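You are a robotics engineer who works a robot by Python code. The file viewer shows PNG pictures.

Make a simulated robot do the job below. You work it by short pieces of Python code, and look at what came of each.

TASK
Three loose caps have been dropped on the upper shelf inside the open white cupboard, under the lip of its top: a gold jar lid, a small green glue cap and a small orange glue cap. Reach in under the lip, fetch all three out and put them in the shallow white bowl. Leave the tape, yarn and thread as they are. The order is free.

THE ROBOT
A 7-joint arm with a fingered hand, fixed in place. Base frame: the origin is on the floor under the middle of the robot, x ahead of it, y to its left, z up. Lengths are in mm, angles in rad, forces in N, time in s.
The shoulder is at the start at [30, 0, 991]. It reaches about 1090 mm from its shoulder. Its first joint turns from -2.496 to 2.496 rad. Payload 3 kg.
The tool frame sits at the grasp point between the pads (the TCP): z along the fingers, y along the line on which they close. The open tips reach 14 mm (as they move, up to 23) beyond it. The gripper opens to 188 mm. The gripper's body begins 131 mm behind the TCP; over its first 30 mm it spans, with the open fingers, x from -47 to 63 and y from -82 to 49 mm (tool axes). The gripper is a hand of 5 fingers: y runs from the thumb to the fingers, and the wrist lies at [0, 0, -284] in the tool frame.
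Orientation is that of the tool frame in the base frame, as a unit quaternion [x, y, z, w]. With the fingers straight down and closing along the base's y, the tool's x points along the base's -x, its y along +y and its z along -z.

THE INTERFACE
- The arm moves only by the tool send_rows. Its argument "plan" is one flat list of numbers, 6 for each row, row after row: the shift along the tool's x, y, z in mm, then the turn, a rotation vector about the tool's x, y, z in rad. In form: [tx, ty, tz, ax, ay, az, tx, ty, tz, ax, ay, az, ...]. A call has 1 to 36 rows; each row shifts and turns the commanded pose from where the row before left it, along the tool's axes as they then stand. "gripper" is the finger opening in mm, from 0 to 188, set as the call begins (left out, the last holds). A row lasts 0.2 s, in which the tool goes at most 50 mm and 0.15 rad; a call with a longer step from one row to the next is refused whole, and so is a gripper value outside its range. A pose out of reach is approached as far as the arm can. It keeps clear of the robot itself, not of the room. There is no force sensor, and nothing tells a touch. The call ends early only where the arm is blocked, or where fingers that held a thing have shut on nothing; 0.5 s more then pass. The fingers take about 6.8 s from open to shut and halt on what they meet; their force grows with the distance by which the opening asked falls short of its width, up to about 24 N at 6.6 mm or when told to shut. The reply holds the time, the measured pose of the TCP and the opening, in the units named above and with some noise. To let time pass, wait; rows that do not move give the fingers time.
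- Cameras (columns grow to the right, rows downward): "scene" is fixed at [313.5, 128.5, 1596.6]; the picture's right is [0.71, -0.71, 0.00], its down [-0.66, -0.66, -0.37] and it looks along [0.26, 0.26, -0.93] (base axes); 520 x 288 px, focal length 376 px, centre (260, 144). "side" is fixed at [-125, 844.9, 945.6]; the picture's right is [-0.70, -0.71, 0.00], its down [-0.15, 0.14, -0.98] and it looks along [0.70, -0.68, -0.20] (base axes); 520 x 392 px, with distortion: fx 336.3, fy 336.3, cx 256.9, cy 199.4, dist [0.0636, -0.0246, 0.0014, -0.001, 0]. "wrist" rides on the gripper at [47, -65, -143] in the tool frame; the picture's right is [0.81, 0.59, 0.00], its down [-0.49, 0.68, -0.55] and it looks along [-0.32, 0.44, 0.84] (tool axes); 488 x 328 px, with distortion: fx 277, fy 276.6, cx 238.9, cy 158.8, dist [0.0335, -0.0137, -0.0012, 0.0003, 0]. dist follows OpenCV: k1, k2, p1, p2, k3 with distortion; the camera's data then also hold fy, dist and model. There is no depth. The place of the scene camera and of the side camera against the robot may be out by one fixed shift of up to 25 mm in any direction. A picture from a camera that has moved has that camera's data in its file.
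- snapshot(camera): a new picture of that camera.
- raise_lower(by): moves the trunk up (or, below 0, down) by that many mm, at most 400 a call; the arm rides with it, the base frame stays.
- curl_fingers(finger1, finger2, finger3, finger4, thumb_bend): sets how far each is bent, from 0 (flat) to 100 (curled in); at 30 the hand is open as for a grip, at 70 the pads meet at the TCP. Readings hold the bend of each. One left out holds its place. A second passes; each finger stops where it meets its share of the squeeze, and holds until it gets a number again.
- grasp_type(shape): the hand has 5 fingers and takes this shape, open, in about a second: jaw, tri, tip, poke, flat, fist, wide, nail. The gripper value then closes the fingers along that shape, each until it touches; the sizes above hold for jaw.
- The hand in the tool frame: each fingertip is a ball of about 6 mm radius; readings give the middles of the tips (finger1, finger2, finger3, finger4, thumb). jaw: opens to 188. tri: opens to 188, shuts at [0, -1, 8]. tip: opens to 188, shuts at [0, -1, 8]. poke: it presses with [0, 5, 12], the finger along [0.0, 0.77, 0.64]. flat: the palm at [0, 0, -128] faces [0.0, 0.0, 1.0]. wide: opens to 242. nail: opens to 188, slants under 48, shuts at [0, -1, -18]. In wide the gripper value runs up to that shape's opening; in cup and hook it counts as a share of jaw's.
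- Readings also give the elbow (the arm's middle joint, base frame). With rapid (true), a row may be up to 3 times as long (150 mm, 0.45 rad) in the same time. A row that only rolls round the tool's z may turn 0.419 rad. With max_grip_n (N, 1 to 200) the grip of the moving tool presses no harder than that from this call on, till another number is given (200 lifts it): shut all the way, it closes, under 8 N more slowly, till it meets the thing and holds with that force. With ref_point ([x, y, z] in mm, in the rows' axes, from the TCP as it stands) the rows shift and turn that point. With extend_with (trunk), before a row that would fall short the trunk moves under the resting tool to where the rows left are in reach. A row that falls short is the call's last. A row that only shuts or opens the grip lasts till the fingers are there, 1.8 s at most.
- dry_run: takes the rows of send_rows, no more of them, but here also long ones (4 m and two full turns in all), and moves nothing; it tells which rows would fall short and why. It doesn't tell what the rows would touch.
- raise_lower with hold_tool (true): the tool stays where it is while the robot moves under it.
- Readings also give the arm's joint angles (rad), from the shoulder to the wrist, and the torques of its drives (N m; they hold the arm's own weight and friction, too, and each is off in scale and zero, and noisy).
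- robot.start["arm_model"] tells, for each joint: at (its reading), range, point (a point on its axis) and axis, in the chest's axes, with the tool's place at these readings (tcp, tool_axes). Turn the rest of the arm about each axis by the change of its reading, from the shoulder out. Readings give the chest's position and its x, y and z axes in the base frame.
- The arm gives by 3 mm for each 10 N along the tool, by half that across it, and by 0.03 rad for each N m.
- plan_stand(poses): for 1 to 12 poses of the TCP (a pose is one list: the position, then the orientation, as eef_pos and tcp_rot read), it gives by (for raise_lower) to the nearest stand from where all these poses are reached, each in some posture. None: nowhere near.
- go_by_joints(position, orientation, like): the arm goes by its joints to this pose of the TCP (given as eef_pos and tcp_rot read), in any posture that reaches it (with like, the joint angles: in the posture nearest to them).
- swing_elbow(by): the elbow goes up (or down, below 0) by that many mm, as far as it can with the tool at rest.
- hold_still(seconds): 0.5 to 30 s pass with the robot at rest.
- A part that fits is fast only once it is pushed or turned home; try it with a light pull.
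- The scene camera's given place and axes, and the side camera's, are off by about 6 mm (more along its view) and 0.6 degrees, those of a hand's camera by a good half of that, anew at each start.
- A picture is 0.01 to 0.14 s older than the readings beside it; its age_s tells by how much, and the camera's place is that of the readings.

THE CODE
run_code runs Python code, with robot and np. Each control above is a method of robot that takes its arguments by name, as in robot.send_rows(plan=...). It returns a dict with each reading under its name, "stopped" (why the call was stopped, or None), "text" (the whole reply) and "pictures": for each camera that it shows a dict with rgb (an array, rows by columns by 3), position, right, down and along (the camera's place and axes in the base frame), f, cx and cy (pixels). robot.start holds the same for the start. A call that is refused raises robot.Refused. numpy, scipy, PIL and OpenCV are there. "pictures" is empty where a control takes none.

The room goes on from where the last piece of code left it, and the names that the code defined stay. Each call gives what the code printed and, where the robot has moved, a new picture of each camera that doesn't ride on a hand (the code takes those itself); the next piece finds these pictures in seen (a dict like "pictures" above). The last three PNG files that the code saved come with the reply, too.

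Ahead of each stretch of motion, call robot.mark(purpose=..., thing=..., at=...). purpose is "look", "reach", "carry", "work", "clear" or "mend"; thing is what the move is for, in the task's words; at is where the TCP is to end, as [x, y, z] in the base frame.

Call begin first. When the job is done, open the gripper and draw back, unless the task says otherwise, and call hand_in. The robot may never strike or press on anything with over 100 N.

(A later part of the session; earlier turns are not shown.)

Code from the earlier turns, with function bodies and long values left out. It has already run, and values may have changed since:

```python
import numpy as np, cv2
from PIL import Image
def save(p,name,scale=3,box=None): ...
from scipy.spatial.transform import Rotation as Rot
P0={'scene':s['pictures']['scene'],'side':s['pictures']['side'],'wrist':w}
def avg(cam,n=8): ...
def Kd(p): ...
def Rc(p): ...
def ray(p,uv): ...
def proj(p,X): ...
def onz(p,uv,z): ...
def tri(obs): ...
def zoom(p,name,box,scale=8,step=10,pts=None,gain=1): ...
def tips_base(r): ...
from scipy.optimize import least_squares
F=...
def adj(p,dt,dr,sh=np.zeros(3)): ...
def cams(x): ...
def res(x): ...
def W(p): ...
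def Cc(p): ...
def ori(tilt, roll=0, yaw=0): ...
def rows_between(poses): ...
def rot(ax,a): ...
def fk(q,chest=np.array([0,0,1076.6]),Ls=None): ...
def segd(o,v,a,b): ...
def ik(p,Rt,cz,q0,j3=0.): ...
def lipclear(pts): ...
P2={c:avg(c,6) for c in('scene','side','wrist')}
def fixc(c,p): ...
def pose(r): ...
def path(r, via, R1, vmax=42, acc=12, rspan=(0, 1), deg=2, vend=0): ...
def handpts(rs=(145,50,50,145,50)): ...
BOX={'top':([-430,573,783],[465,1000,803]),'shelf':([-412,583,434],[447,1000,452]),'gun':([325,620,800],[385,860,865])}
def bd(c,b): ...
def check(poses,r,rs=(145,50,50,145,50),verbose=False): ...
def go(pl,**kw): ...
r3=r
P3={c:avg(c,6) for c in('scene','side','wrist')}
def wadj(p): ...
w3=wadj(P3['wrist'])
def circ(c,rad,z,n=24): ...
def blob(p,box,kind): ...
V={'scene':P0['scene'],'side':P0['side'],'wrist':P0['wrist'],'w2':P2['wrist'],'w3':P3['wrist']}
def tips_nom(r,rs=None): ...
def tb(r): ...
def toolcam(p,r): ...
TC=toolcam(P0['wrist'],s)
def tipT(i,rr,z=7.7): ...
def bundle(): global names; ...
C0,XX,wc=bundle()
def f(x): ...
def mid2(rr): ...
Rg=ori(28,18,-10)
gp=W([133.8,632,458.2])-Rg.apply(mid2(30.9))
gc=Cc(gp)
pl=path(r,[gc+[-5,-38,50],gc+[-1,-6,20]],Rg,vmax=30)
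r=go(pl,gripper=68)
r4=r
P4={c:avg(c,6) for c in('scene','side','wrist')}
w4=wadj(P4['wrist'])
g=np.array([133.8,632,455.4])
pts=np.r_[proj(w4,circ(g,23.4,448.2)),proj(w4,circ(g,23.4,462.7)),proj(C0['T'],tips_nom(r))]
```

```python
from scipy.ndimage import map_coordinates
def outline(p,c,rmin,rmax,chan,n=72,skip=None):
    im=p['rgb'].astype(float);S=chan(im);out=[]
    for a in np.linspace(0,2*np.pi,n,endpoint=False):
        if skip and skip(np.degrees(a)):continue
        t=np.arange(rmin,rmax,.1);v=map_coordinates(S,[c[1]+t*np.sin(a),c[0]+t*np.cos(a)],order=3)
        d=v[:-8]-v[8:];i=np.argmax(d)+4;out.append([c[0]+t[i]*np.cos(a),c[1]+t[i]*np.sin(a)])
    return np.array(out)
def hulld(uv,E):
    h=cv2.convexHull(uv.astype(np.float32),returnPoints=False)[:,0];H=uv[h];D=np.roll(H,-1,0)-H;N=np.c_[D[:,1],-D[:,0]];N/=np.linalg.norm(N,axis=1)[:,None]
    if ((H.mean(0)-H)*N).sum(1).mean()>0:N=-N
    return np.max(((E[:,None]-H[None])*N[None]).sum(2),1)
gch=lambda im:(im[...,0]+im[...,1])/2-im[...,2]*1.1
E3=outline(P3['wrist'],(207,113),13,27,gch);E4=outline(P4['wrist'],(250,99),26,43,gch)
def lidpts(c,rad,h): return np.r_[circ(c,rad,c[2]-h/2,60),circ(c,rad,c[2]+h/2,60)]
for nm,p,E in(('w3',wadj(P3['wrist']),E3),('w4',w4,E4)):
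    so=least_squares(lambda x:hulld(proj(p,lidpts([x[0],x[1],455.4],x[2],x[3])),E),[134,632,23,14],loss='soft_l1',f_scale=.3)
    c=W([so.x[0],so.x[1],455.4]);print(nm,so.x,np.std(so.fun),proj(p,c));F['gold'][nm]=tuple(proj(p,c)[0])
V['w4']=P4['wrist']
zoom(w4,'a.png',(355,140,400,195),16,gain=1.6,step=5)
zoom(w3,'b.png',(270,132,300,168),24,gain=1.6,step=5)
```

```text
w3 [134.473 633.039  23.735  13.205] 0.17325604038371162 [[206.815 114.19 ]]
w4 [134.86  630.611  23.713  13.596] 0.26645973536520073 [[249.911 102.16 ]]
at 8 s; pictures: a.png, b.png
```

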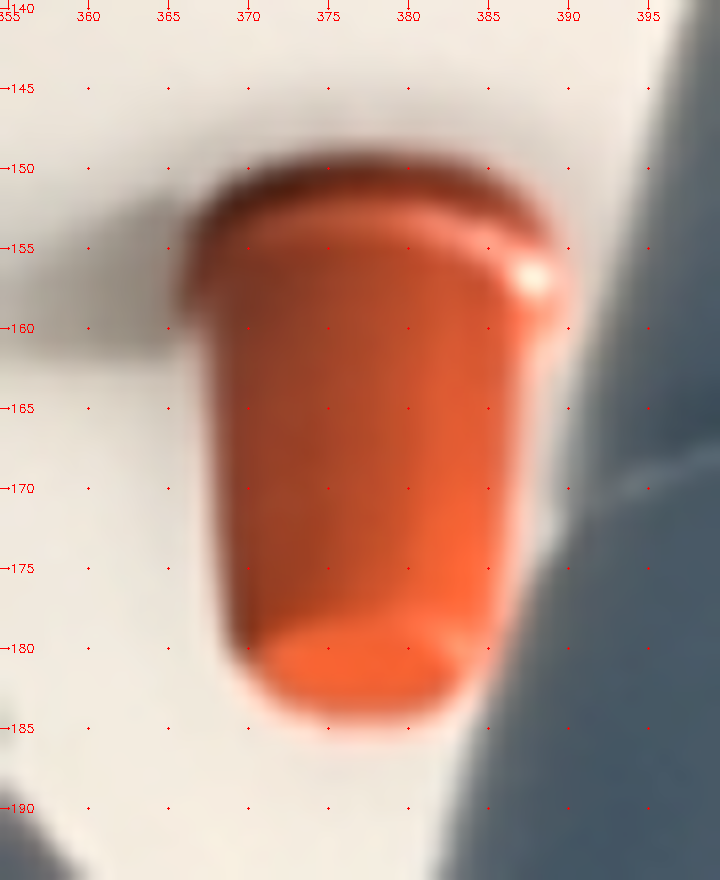

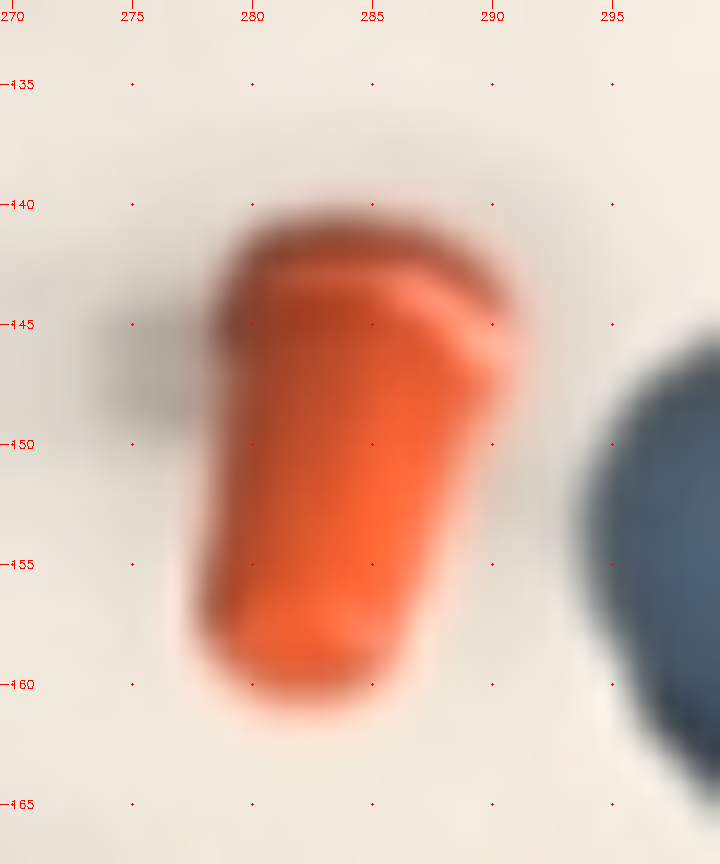

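```python
def camr(r,p):
    Rm=Rc(p).T@Rc(TC);R=Rot.from_matrix(Rm);q=dict(r);q['tcp_rot']=R.as_quat();q['eef_pos']=p['position']-R.apply(TC['position']);return q
rc=camr(r,P4['wrist']);print(rc['eef_pos'],r['eef_pos'],rc['tcp_rot'])
gp=W([134.8,630.8,457.8])-Rg.apply(mid2(31.2));gc=Cc(gp);print(gc,Cc(rc['eef_pos']))
pl=path(rc,[gc+[0,-1,9],gc],Rg,vmax=9,acc=8)
r=go(pl);r5=r
P5={c:avg(c,4) for c in('wrist',)}
w5=wadj(P5['wrist']);rc=camr(r,P5['wrist']);print(Cc(rc['eef_pos']));print(Cc(tb(rc)))
g=np.array([134.8,630.8,455.4])
pts=np.r_[proj(w5,circ(g,23.7,448.6)),proj(w5,circ(g,23.7,462.2)),proj(C0['T'],tips_nom(r))]
save(w5,'b.png',3)
zoom(w5,'a.png',(170,60,320,210),8,pts=pts,gain=1.6)
```

```text
[539.569 349.946 489.181] [541.0, 351.8, 488.0] [-0.145  0.96   0.108  0.213]
[135.667 635.716 468.948] [135.    628.786 489.181]
time: 9.7
eef_pos: [546.5, 357.0, 470.0]
tcp_rot: [-0.147, 0.958, 0.108, 0.219]
width: 68.4
shape: tip
bend: [0.0, 56.0, 56.0, 0.0, 55.0]
fingertips: [[139.9, -45.2, -19.3], [23.7, 32.1, 7.2], [-22.7, 32.1, 7.3], [-139.2, -45.2, -18.4], [-0.4, -40.1, 7.4]]
joint angles: [-0.562, 0.593, -0.028, 0.253, 0.106, -0.047, -1.368]
joint torques: [0.51, -10.55, -0.44, 0.86, -0.3, 0.59, 0.08]
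elbow: [364.5, 224.0, 939.8]
joints allow a turn about the tool's z of: [6.109, -3.491]
trunk travel left (down, up): [-43.0, 447.0]
chest position: [-0.6, 0.0, 1020.2]
chest axes: [[1.0, 0.0, 0.0001], [0.0, 1.0, 0.0001], [-0.0001, -0.0001, 1.0]]
stopped None TCP [134.927 638.675 470.   ] err [1.565 2.618 1.052] 0.00825961664376043
[134.649 637.288 470.385]
[[111.318 500.781 417.492]
 [ 96.044 636.51  457.842]
 [117.202 672.314 478.782]
 [235.389 716.65  543.417]
 [171.019 623.565 458.01 ]]
at 10 s; pictures: scene, side, b.png, a.png
```

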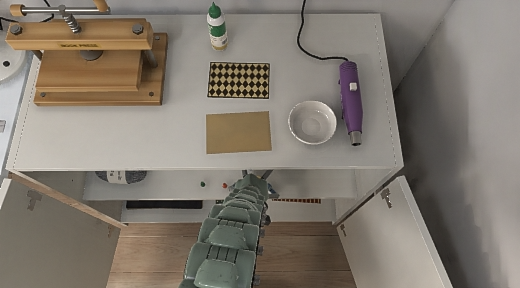

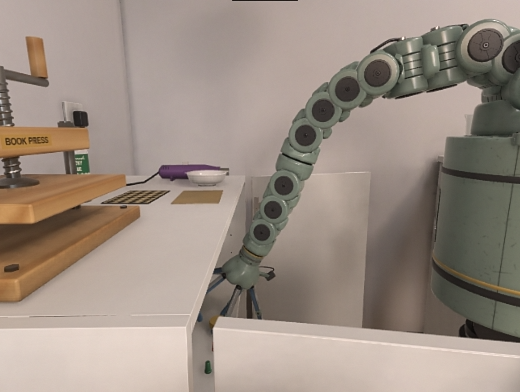

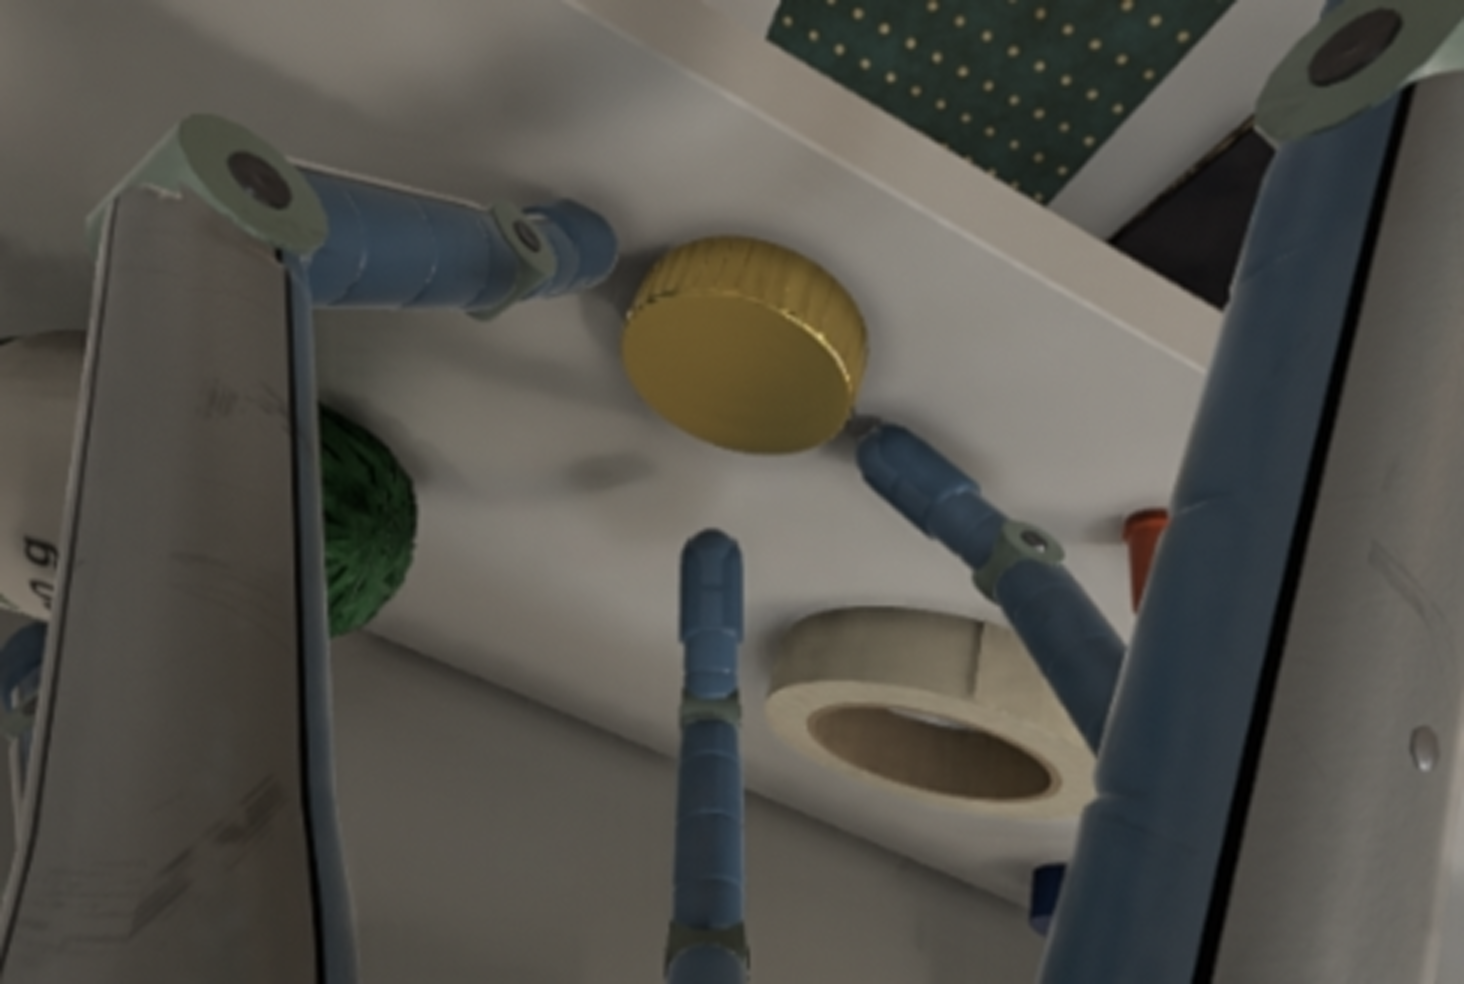

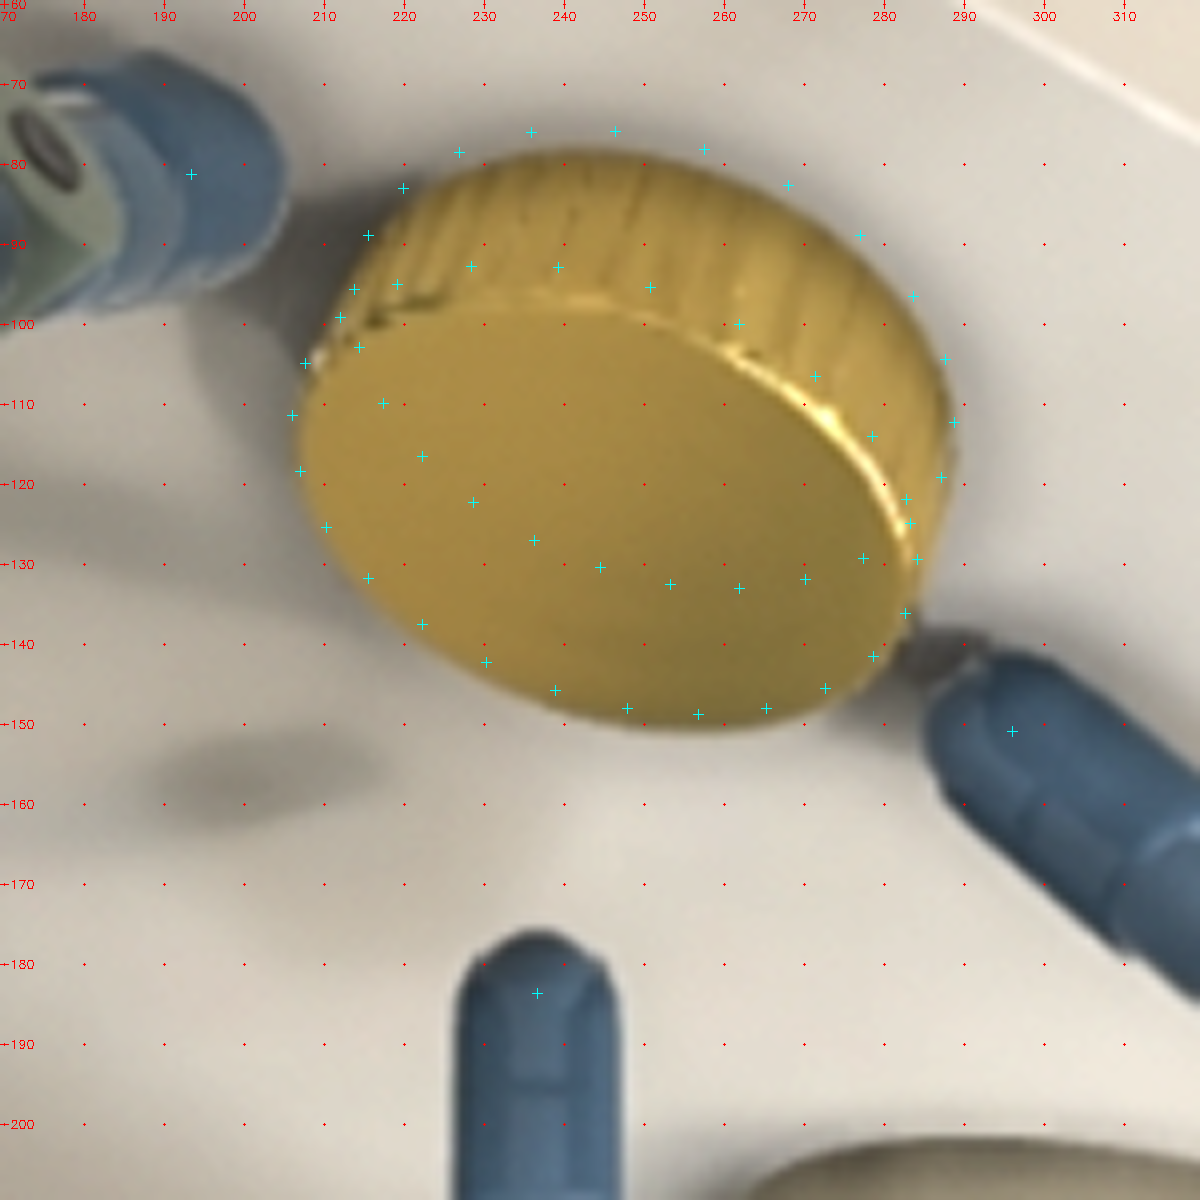

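```python
E5=outline(P5['wrist'],(248,114),28,47,gch)
so=least_squares(lambda x:hulld(proj(w5,lidpts(x[:3],23.7,x[3])),E5),[134,632,455,14],loss='soft_l1',f_scale=.3);print(so.x,np.std(so.fun))
p_,R_=pose(rc);print('pinch mid',Cc(p_+R_.apply(mid2(31.2))))
rc4=camr(r4,P4['wrist'])
for zs in(444,446,448,450):
    print(zs,Cc(onz(w4,(193,139.5),zs)-tb(rc4)[2]),Cc(onz(w5,(200,157),zs)-tb(rc)[2]),Cc(onz(w5,(285,141),zs)-tb(rc)[1]))
```

```text
[134.036 631.558 456.381  13.673] 0.35749342016565183
pinch mid [133.84  632.415 459.213]
444 [ 39.665  57.417 -53.32 ] [ 27.62   50.908 -34.782] [  3.801  12.84  -13.842]
446 [ 39.681  54.235 -51.32 ] [ 27.836  47.294 -32.782] [  4.761  10.447 -11.842]
448 [ 39.698  51.054 -49.32 ] [ 28.053  43.68  -30.782] [ 5.72   8.054 -9.842]
450 [ 39.715  47.872 -47.32 ] [ 28.269  40.066 -28.782] [ 6.68   5.66  -7.842]
at 10 s; pictures: none, as the robot has not moved
```

```python
def shift_rows(r,ds):
    R=pose(r)[1];return [float(x) for d in ds for x in list(R.inv().apply(W(d)))+[0,0,0]]
r=robot.send_rows(plan=shift_rows(r,[(0,-.3,-.4)]*3+[(0,0,0)]*4),gripper=42,max_grip_n=10);print(r['text'],r['stopped']);r6=r
P6={c:avg(c,4) for c in('wrist',)}
w6=wadj(P6['wrist']);rc=camr(r,P6['wrist']);print(Cc(rc['eef_pos']));print(Cc(tb(rc)))
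g=so.x[:3]
pts=np.r_[proj(w6,circ(g,23.7,g[2]-6.8)),proj(w6,circ(g,23.7,g[2]+6.8)),proj(C0['T'],tips_nom(r))]
zoom(w6,'a.png',(170,60,320,210),8,pts=pts,gain=1.6)
```

```text
time: 12.1
eef_pos: [544.6, 355.8, 467.5]
tcp_rot: [-0.146, 0.959, 0.108, 0.219]
width: 43.9
shape: tip
bend: [16.0, 60.0, 64.0, 16.0, 61.0]
fingertips: [[114.9, -37.2, -0.7], [16.5, 23.9, 7.0], [-13.3, 17.9, 6.3], [-115.7, -37.0, -1.3], [0.1, -26.6, 7.8]]
joint angles: [-0.564, 0.593, -0.028, 0.255, 0.106, -0.051, -1.368]
joint torques: [-0.65, -12.05, -0.52, -0.1, -0.21, 0.18, 0.01]
elbow: [361.0, 226.3, 936.4]
joints allow a turn about the tool's z of: [5.934, -3.491]
trunk travel left (down, up): [-43.0, 447.0]
chest position: [-0.6, 0.0, 1020.2]
chest axes: [[1.0, 0.0, 0.0001], [0.0, 1.0, 0.0], [-0.0001, 0.0, 1.0]] None
[134.152 635.585 468.823]
[[116.708 534.127 405.229]
 [106.228 635.998 457.9  ]
 [124.56  656.987 470.686]
 [219.821 712.239 508.776]
 [158.47  627.596 458.403]]
at 12 s; pictures: scene, side, a.png
```

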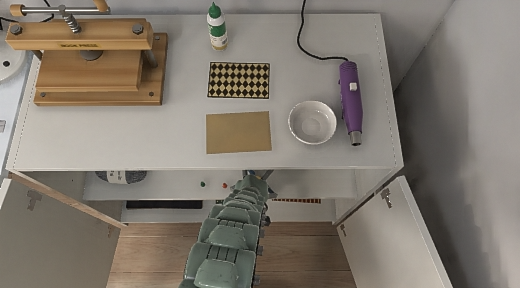

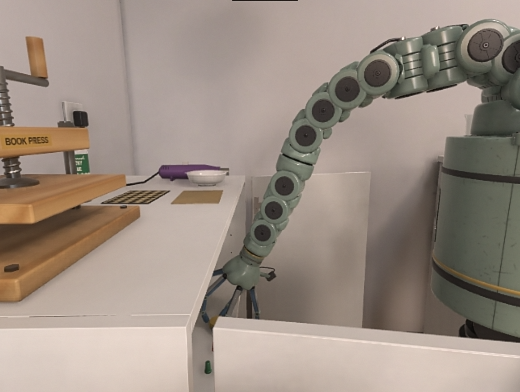

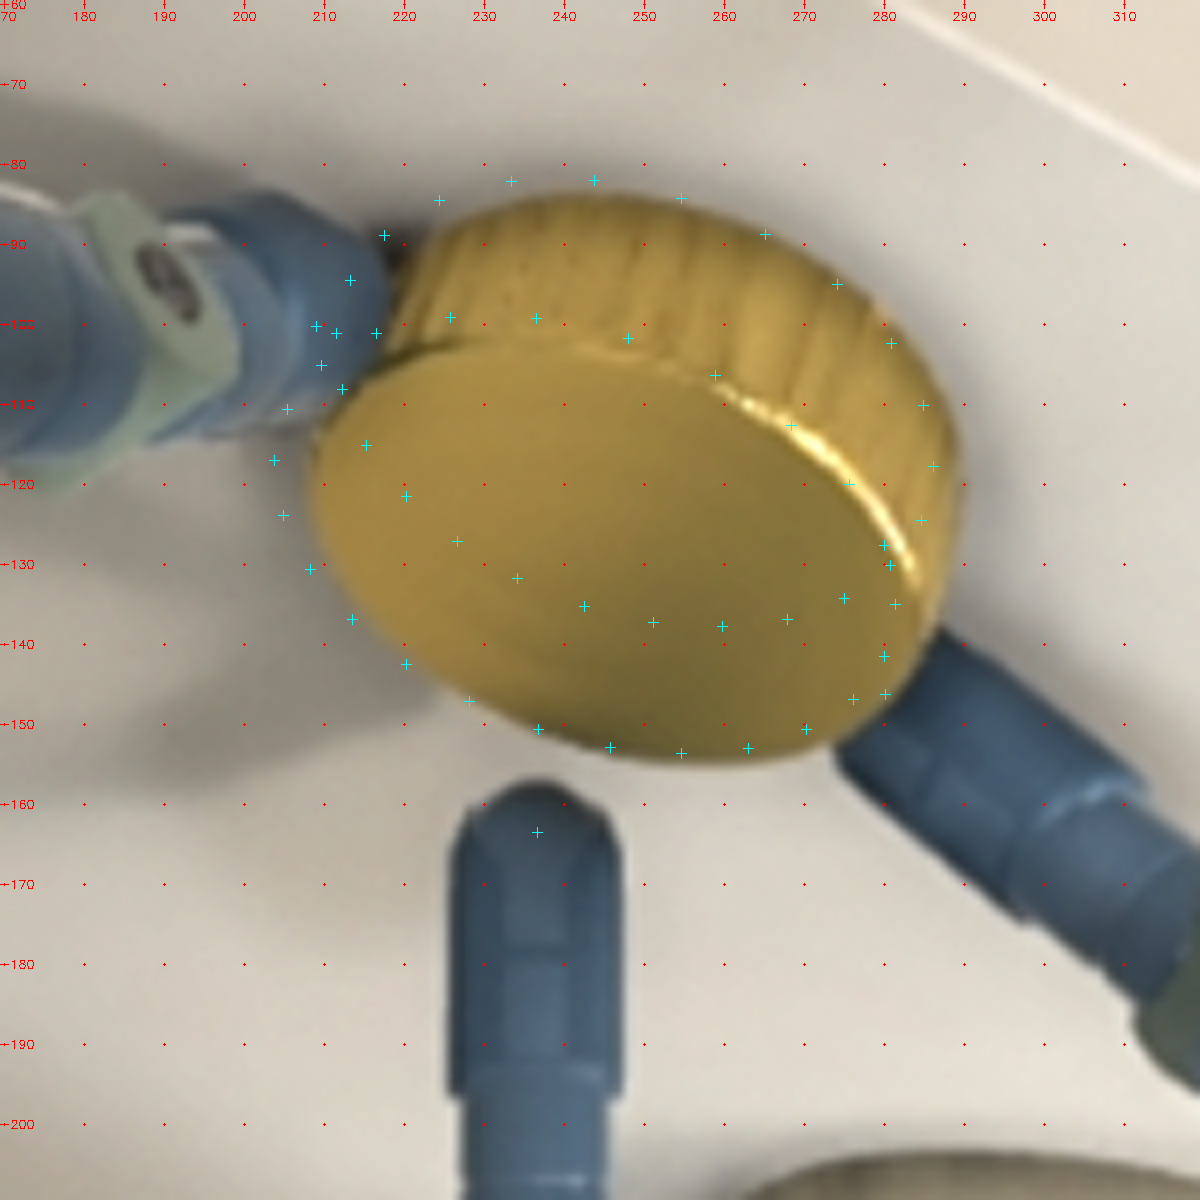

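```python
P6={c:avg(c,4) for c in('wrist','side','scene')}
save(P6['wrist'],'a.png',3)
zoom(P6['side'],'b.png',(185,220,305,350),9,pts=proj(C0['side'],tips_base(r)),gain=1.2)
print(Cc(tips_base(r)));print(proj(C0['T'],np.array(r['fingertips'])))
# yarn's end pole from two views
print(Cc(tri([(wadj(P3['wrist']),(137,157)),(w4,(127,170))])[0]))
```

```text
[[116.293 531.326 410.939]
 [106.358 637.28  457.308]
 [124.933 657.406 470.515]
 [218.88  709.387 515.565]
 [158.742 628.591 456.778]]
[[418.998 -79.359]
 [279.889 147.677]
 [236.264 164.568]
 [ 61.81  189.887]
 [209.217 100.   ]]
[191.173 712.596 501.282]
at 12 s; pictures: a.png, b.png
```

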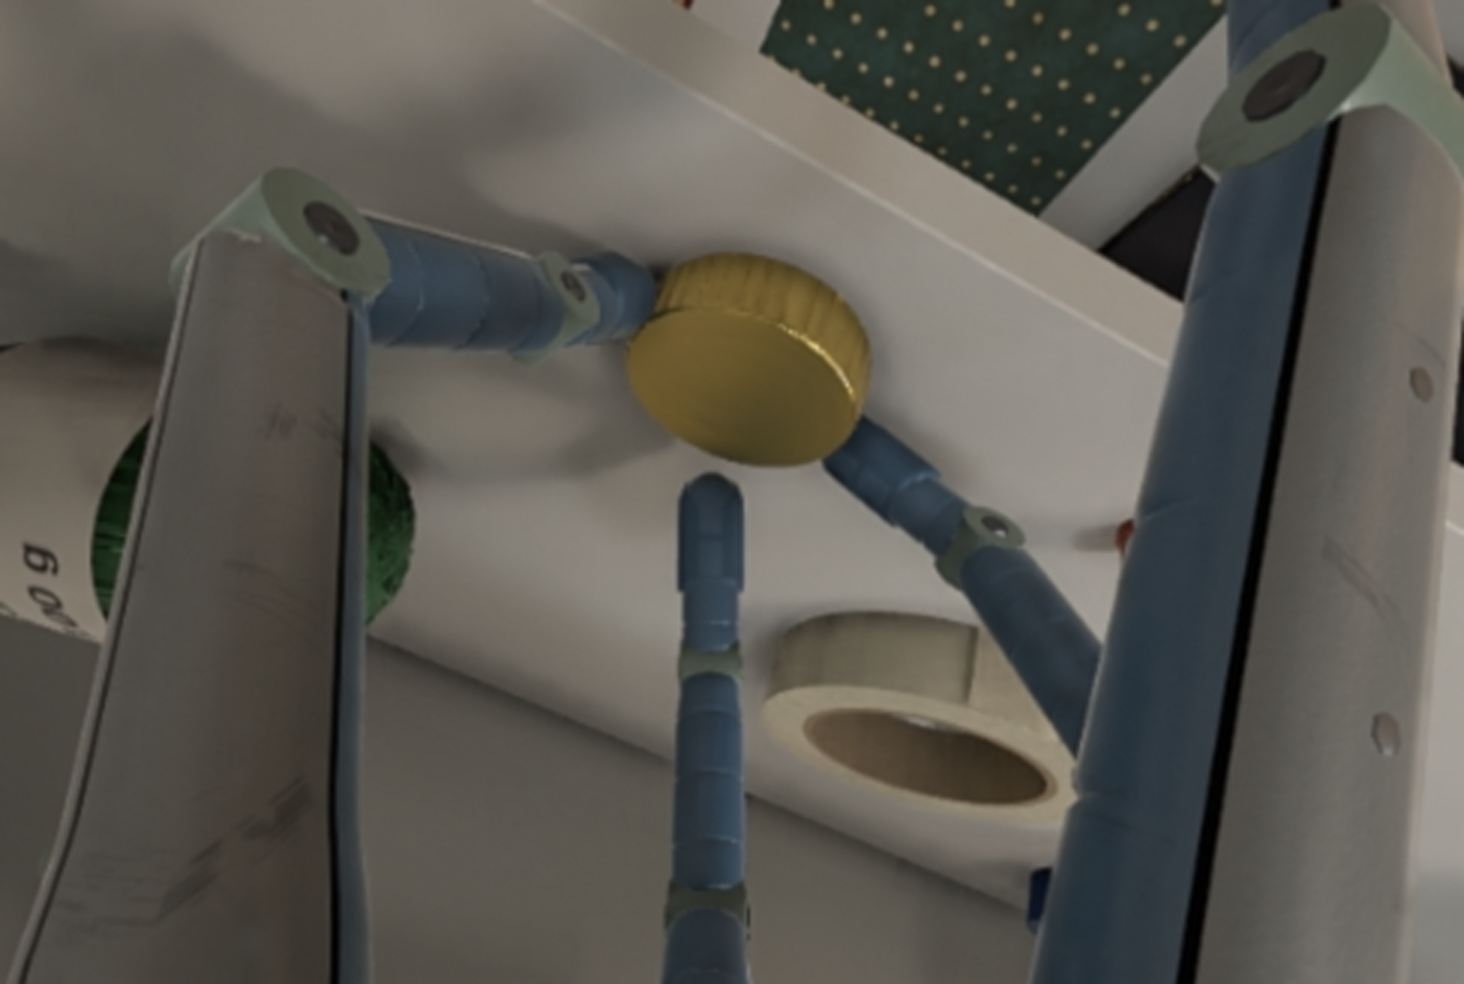

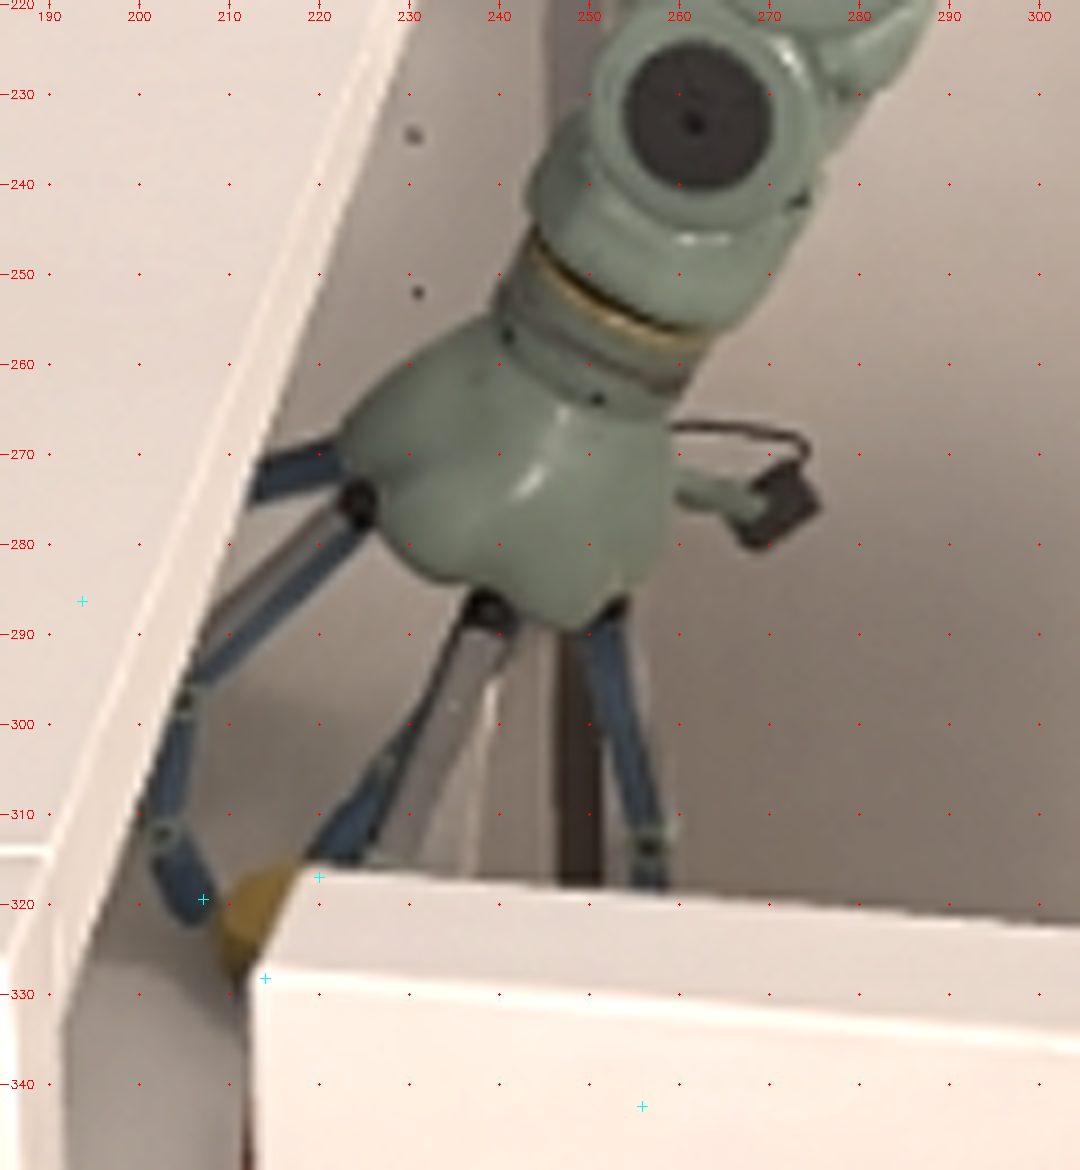

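```python
robot.mark(purpose='carry',thing='gold jar lid',at=[float(x) for x in W([264,675,832])])
r=robot.send_rows(plan=shift_rows(r,[(0,-.5,4),(0,-3,7),(-.5,-5,6)]));print(r['text'],r['stopped']);r7=r
P7={c:avg(c,3) for c in('wrist',)}
save(P7['wrist'],'a.png',3);print(Cc(tips_base(r)))
```

```text
time: 13.2
eef_pos: [539.5, 351.0, 483.7]
tcp_rot: [-0.147, 0.958, 0.107, 0.221]
width: 41.2
shape: tip
bend: [15.0, 60.0, 66.0, 15.0, 61.0]
fingertips: [[115.8, -37.9, -1.6], [17.3, 25.4, 8.1], [-10.8, 15.2, 5.1], [-116.0, -38.6, -2.1], [0.0, -25.5, 6.5]]
joint angles: [-0.546, 0.569, -0.04, 0.284, 0.103, -0.066, -1.356]
joint torques: [-0.07, -15.05, -0.49, -1.83, -0.2, -0.67, 0.05]
elbow: [363.5, 227.8, 956.5]
joints allow a turn about the tool's z of: [6.109, -3.491]
trunk travel left (down, up): [-43.0, 447.0]
chest position: [-0.5, 0.0, 1020.2]
chest axes: [[1.0, 0.0, 0.0], [0.0, 1.0, 0.0], [0.0, 0.0, 1.0]] None
[[116.613 523.014 427.103]
 [104.584 630.806 472.263]
 [125.868 646.735 486.259]
 [219.834 701.561 532.925]
 [157.528 621.588 474.412]]
at 13 s; pictures: scene, side, a.png
```

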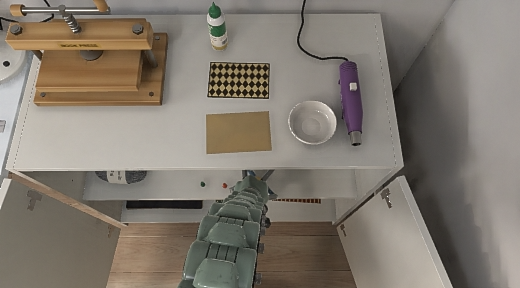

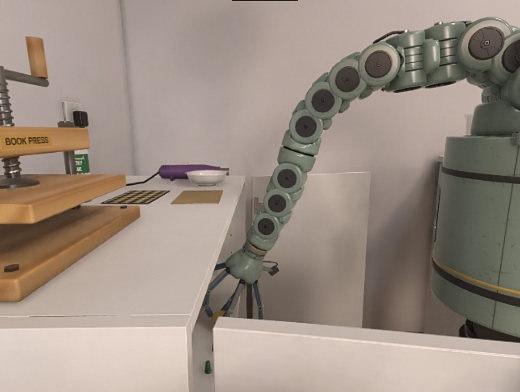

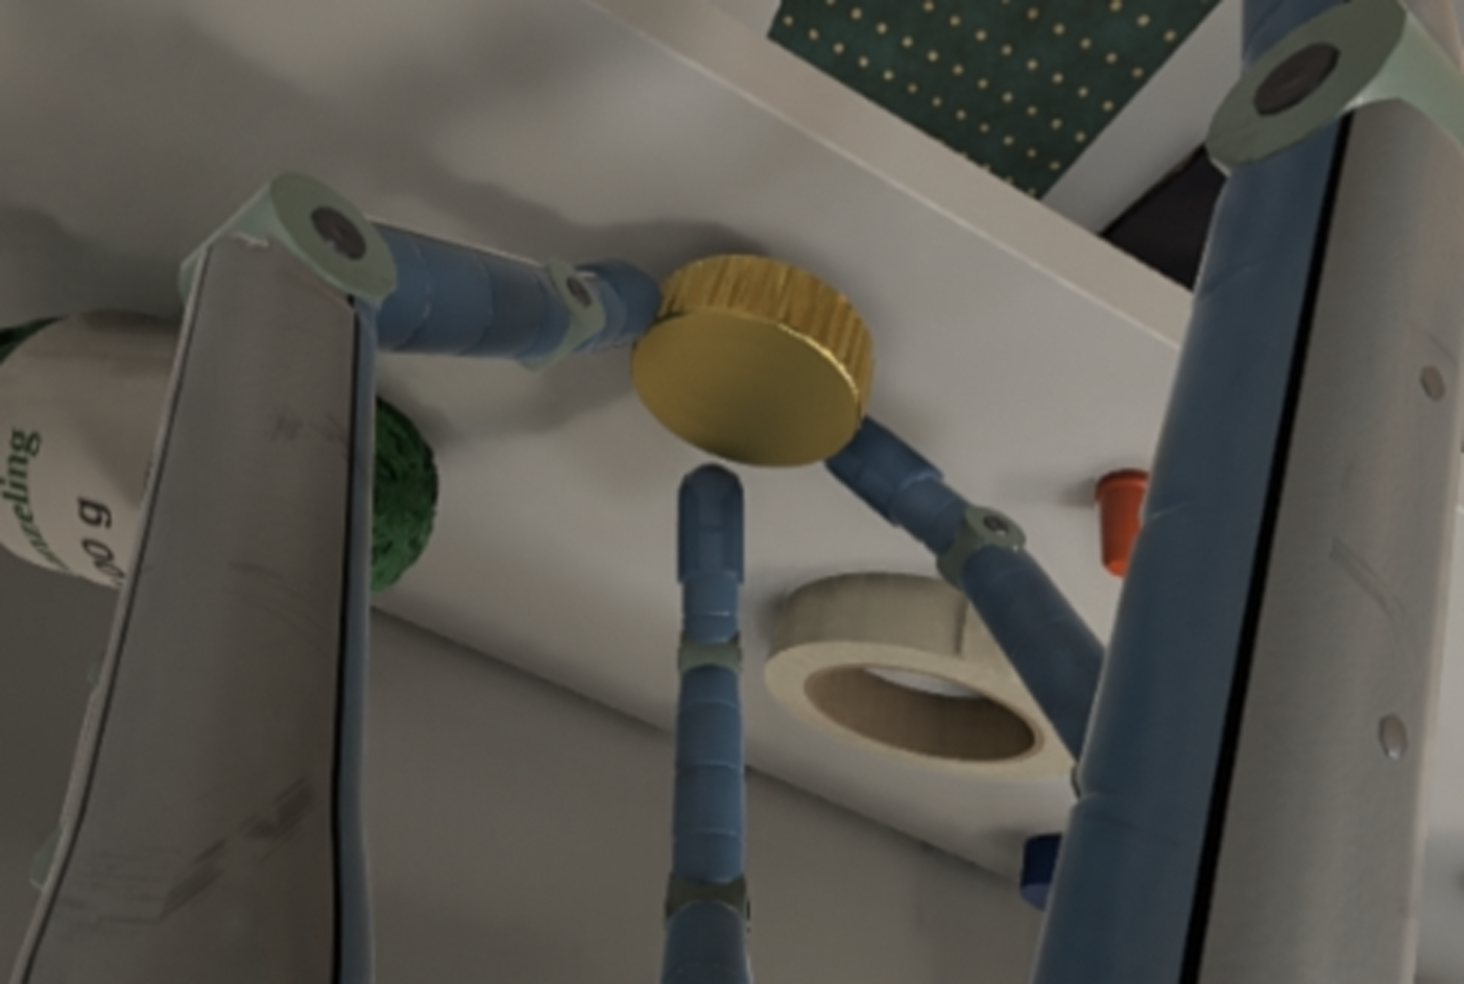

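```python
r=robot.hold_still(seconds=1.0);print(r['text']);r8=r
P8={c:avg(c,3) for c in('wrist',)}
ims=[cv2.resize(np.clip(P['wrist']['rgb'][70:190,170:320]*1.6,0,255).astype(np.uint8),None,fx=4,fy=4,interpolation=cv2.INTER_CUBIC) for P in(P6,P7,P8)]
d=np.clip(np.abs(ims[2].astype(int)-ims[1])*4,0,255).astype(np.uint8)
Image.fromarray(np.vstack([np.hstack(ims[:2]),np.hstack([ims[2],d])])).save('a.png')
# bowl rim from scene + wrist
rim={'scene':[(287.5,121),(311,100.2),(313.5,144.2),(336.2,122)],'wrist':[(205.3,151),(265.2,151),(235,125),(235,176.7)]}
def fb(x):
    out=[hulld(proj(C0[c],circ(x,x[3],x[2],90)),np.array(E)) for c,E in rim.items()]
    uv=proj(C0['side'],circ(x,x[3],x[2],90));out.append([uv[:,0].min()-184.3,uv[:,1].min()-169.7]);return np.concatenate(out)
sb=least_squares(fb,[262,666,840,54]);print(sb.x,sb.fun)
print(Cc(tri([(C0['scene'],(310.5,125.5)),(C0['wrist'],(235.2,145))])[0]),Cc(onz(C0['scene'],(310.5,125.5),809)),Cc(onz(C0['wrist'],(235.2,145),809)))
zoom(P0['side'],'b.png',(178,160,235,192),20,step=5,pts=proj(C0['side'],[W([sb.x[0],sb.x[1],z]) for z in(802,810,820,830,840)]))
```

```text
time: 14.2
eef_pos: [539.4, 351.0, 483.6]
tcp_rot: [-0.146, 0.959, 0.107, 0.22]
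width: 42.2
shape: tip
bend: [5.0, 60.0, 62.0, 4.0, 61.0]
fingertips: [[130.2, -42.0, -11.0], [18.1, 23.9, 8.0], [-14.4, 19.9, 7.5], [-130.0, -41.9, -11.2], [0.1, -29.1, 8.2]]
joint angles: [-0.546, 0.569, -0.04, 0.284, 0.103, -0.066, -1.356]
joint torques: [0.0, -14.42, -0.65, -1.87, -0.26, -0.57, 0.09]
elbow: [363.5, 227.8, 956.5]
trunk travel left (down, up): [-43.0, 447.0]
chest position: [-0.5, 0.0, 1020.2]
chest axes: [[1.0, 0.0, 0.0], [0.0, 1.0, 0.0], [0.0, 0.0, 1.0]]
[263.176 670.375 834.075  55.69 ] [-0.388 -0.722  0.041 -0.101 -0.327 -0.19   0.409  0.07   1.3    0.708]
[263.821 672.267 804.868] [263.662 671.256 809.   ] [263.726 668.951 809.   ]
at 14 s; pictures: scene, side, a.png, b.png
```

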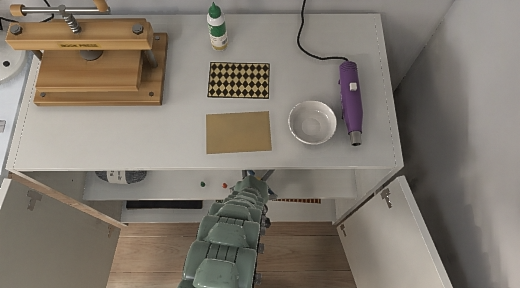

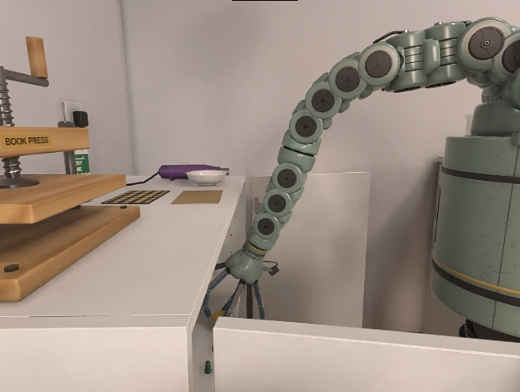

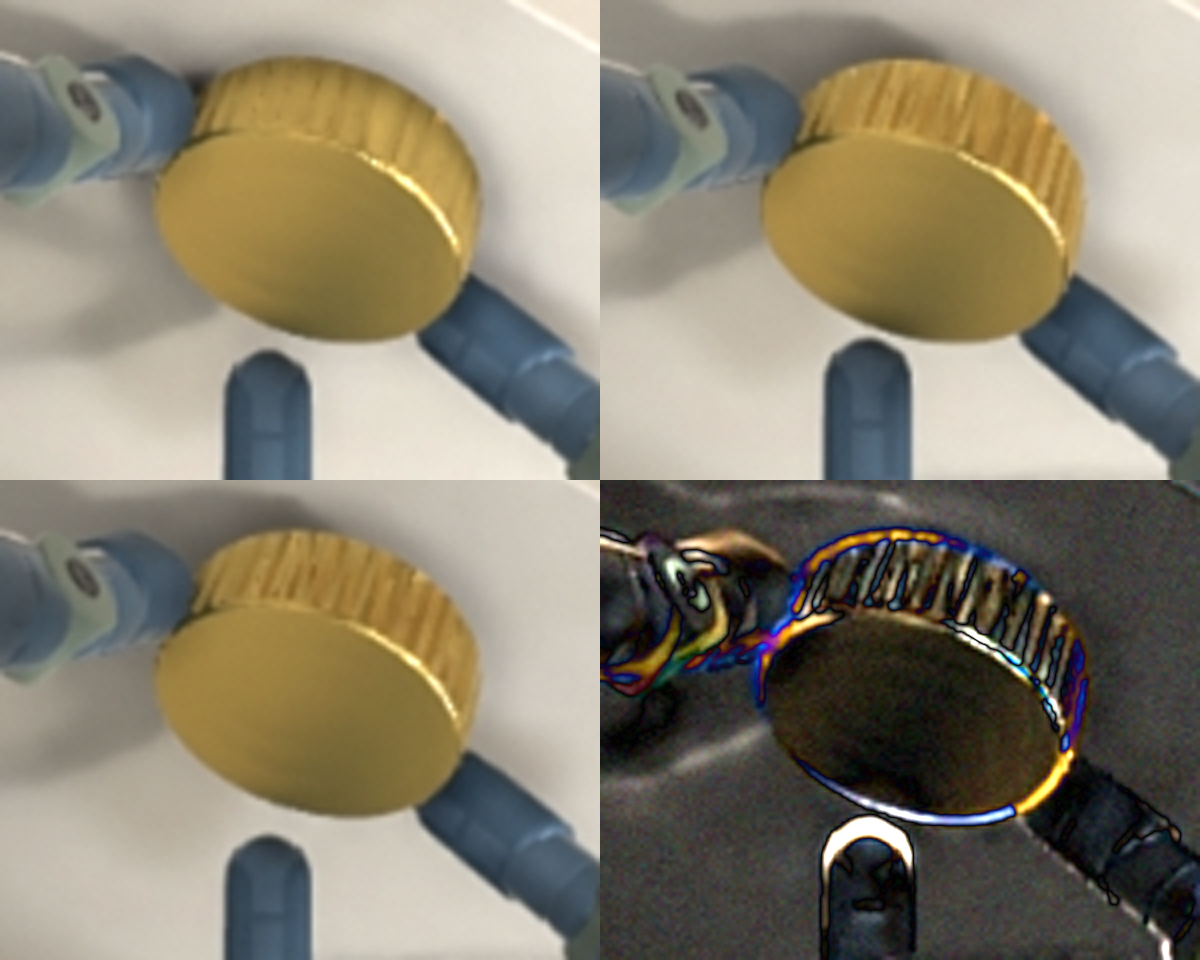

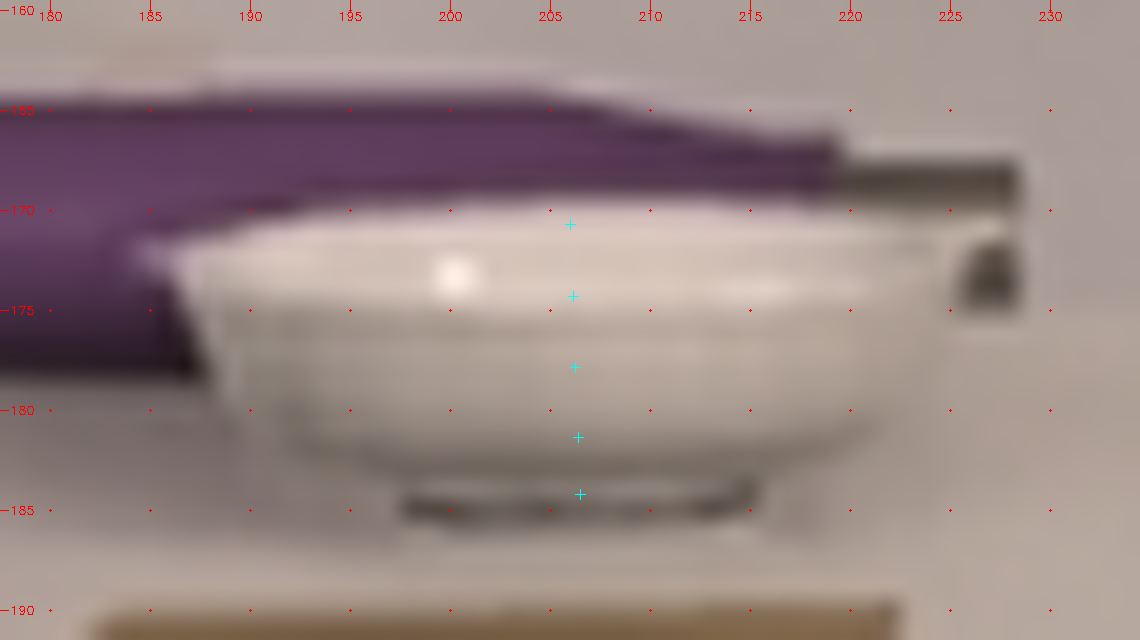

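```python
r=robot.send_rows(plan=[0.]*6*4,gripper=36,max_grip_n=8);print(r['text'],r['stopped']);r9=r
P9={c:avg(c,3) for c in('wrist',)}
def cmp(Ps,box=(170,70,320,190)):
    ims=[cv2.resize(np.clip(P['wrist']['rgb'][box[1]:box[3],box[0]:box[2]]*1.5,0,255).astype(np.uint8),None,fx=4,fy=4,interpolation=cv2.INTER_CUBIC) for P in Ps]
    Image.fromarray(np.hstack(ims)).save('a.png')
cmp([P8,P9])
```

```text
time: 15.6
eef_pos: [539.3, 350.9, 483.6]
tcp_rot: [-0.146, 0.959, 0.107, 0.22]
width: 40.2
shape: tip
bend: [13.0, 60.0, 66.0, 22.0, 61.0]
fingertips: [[118.6, -38.9, -1.6], [18.1, 25.4, 8.1], [-9.4, 14.7, 5.2], [-106.5, -35.2, 3.5], [-0.1, -26.1, 7.0]]
joint angles: [-0.546, 0.569, -0.04, 0.284, 0.103, -0.066, -1.356]
joint torques: [0.06, -14.64, -0.96, -1.74, -0.26, -0.59, 0.07]
elbow: [363.5, 227.8, 956.5]
joints allow a turn about the tool's z of: [6.109, -3.491]
trunk travel left (down, up): [-43.0, 447.0]
chest position: [-0.5, 0.0, 1020.2]
chest axes: [[1.0, 0.0, 0.0], [0.0, 1.0, 0.0], [0.0, 0.0, 1.0]] None
at 16 s; pictures: scene, side, a.png
```

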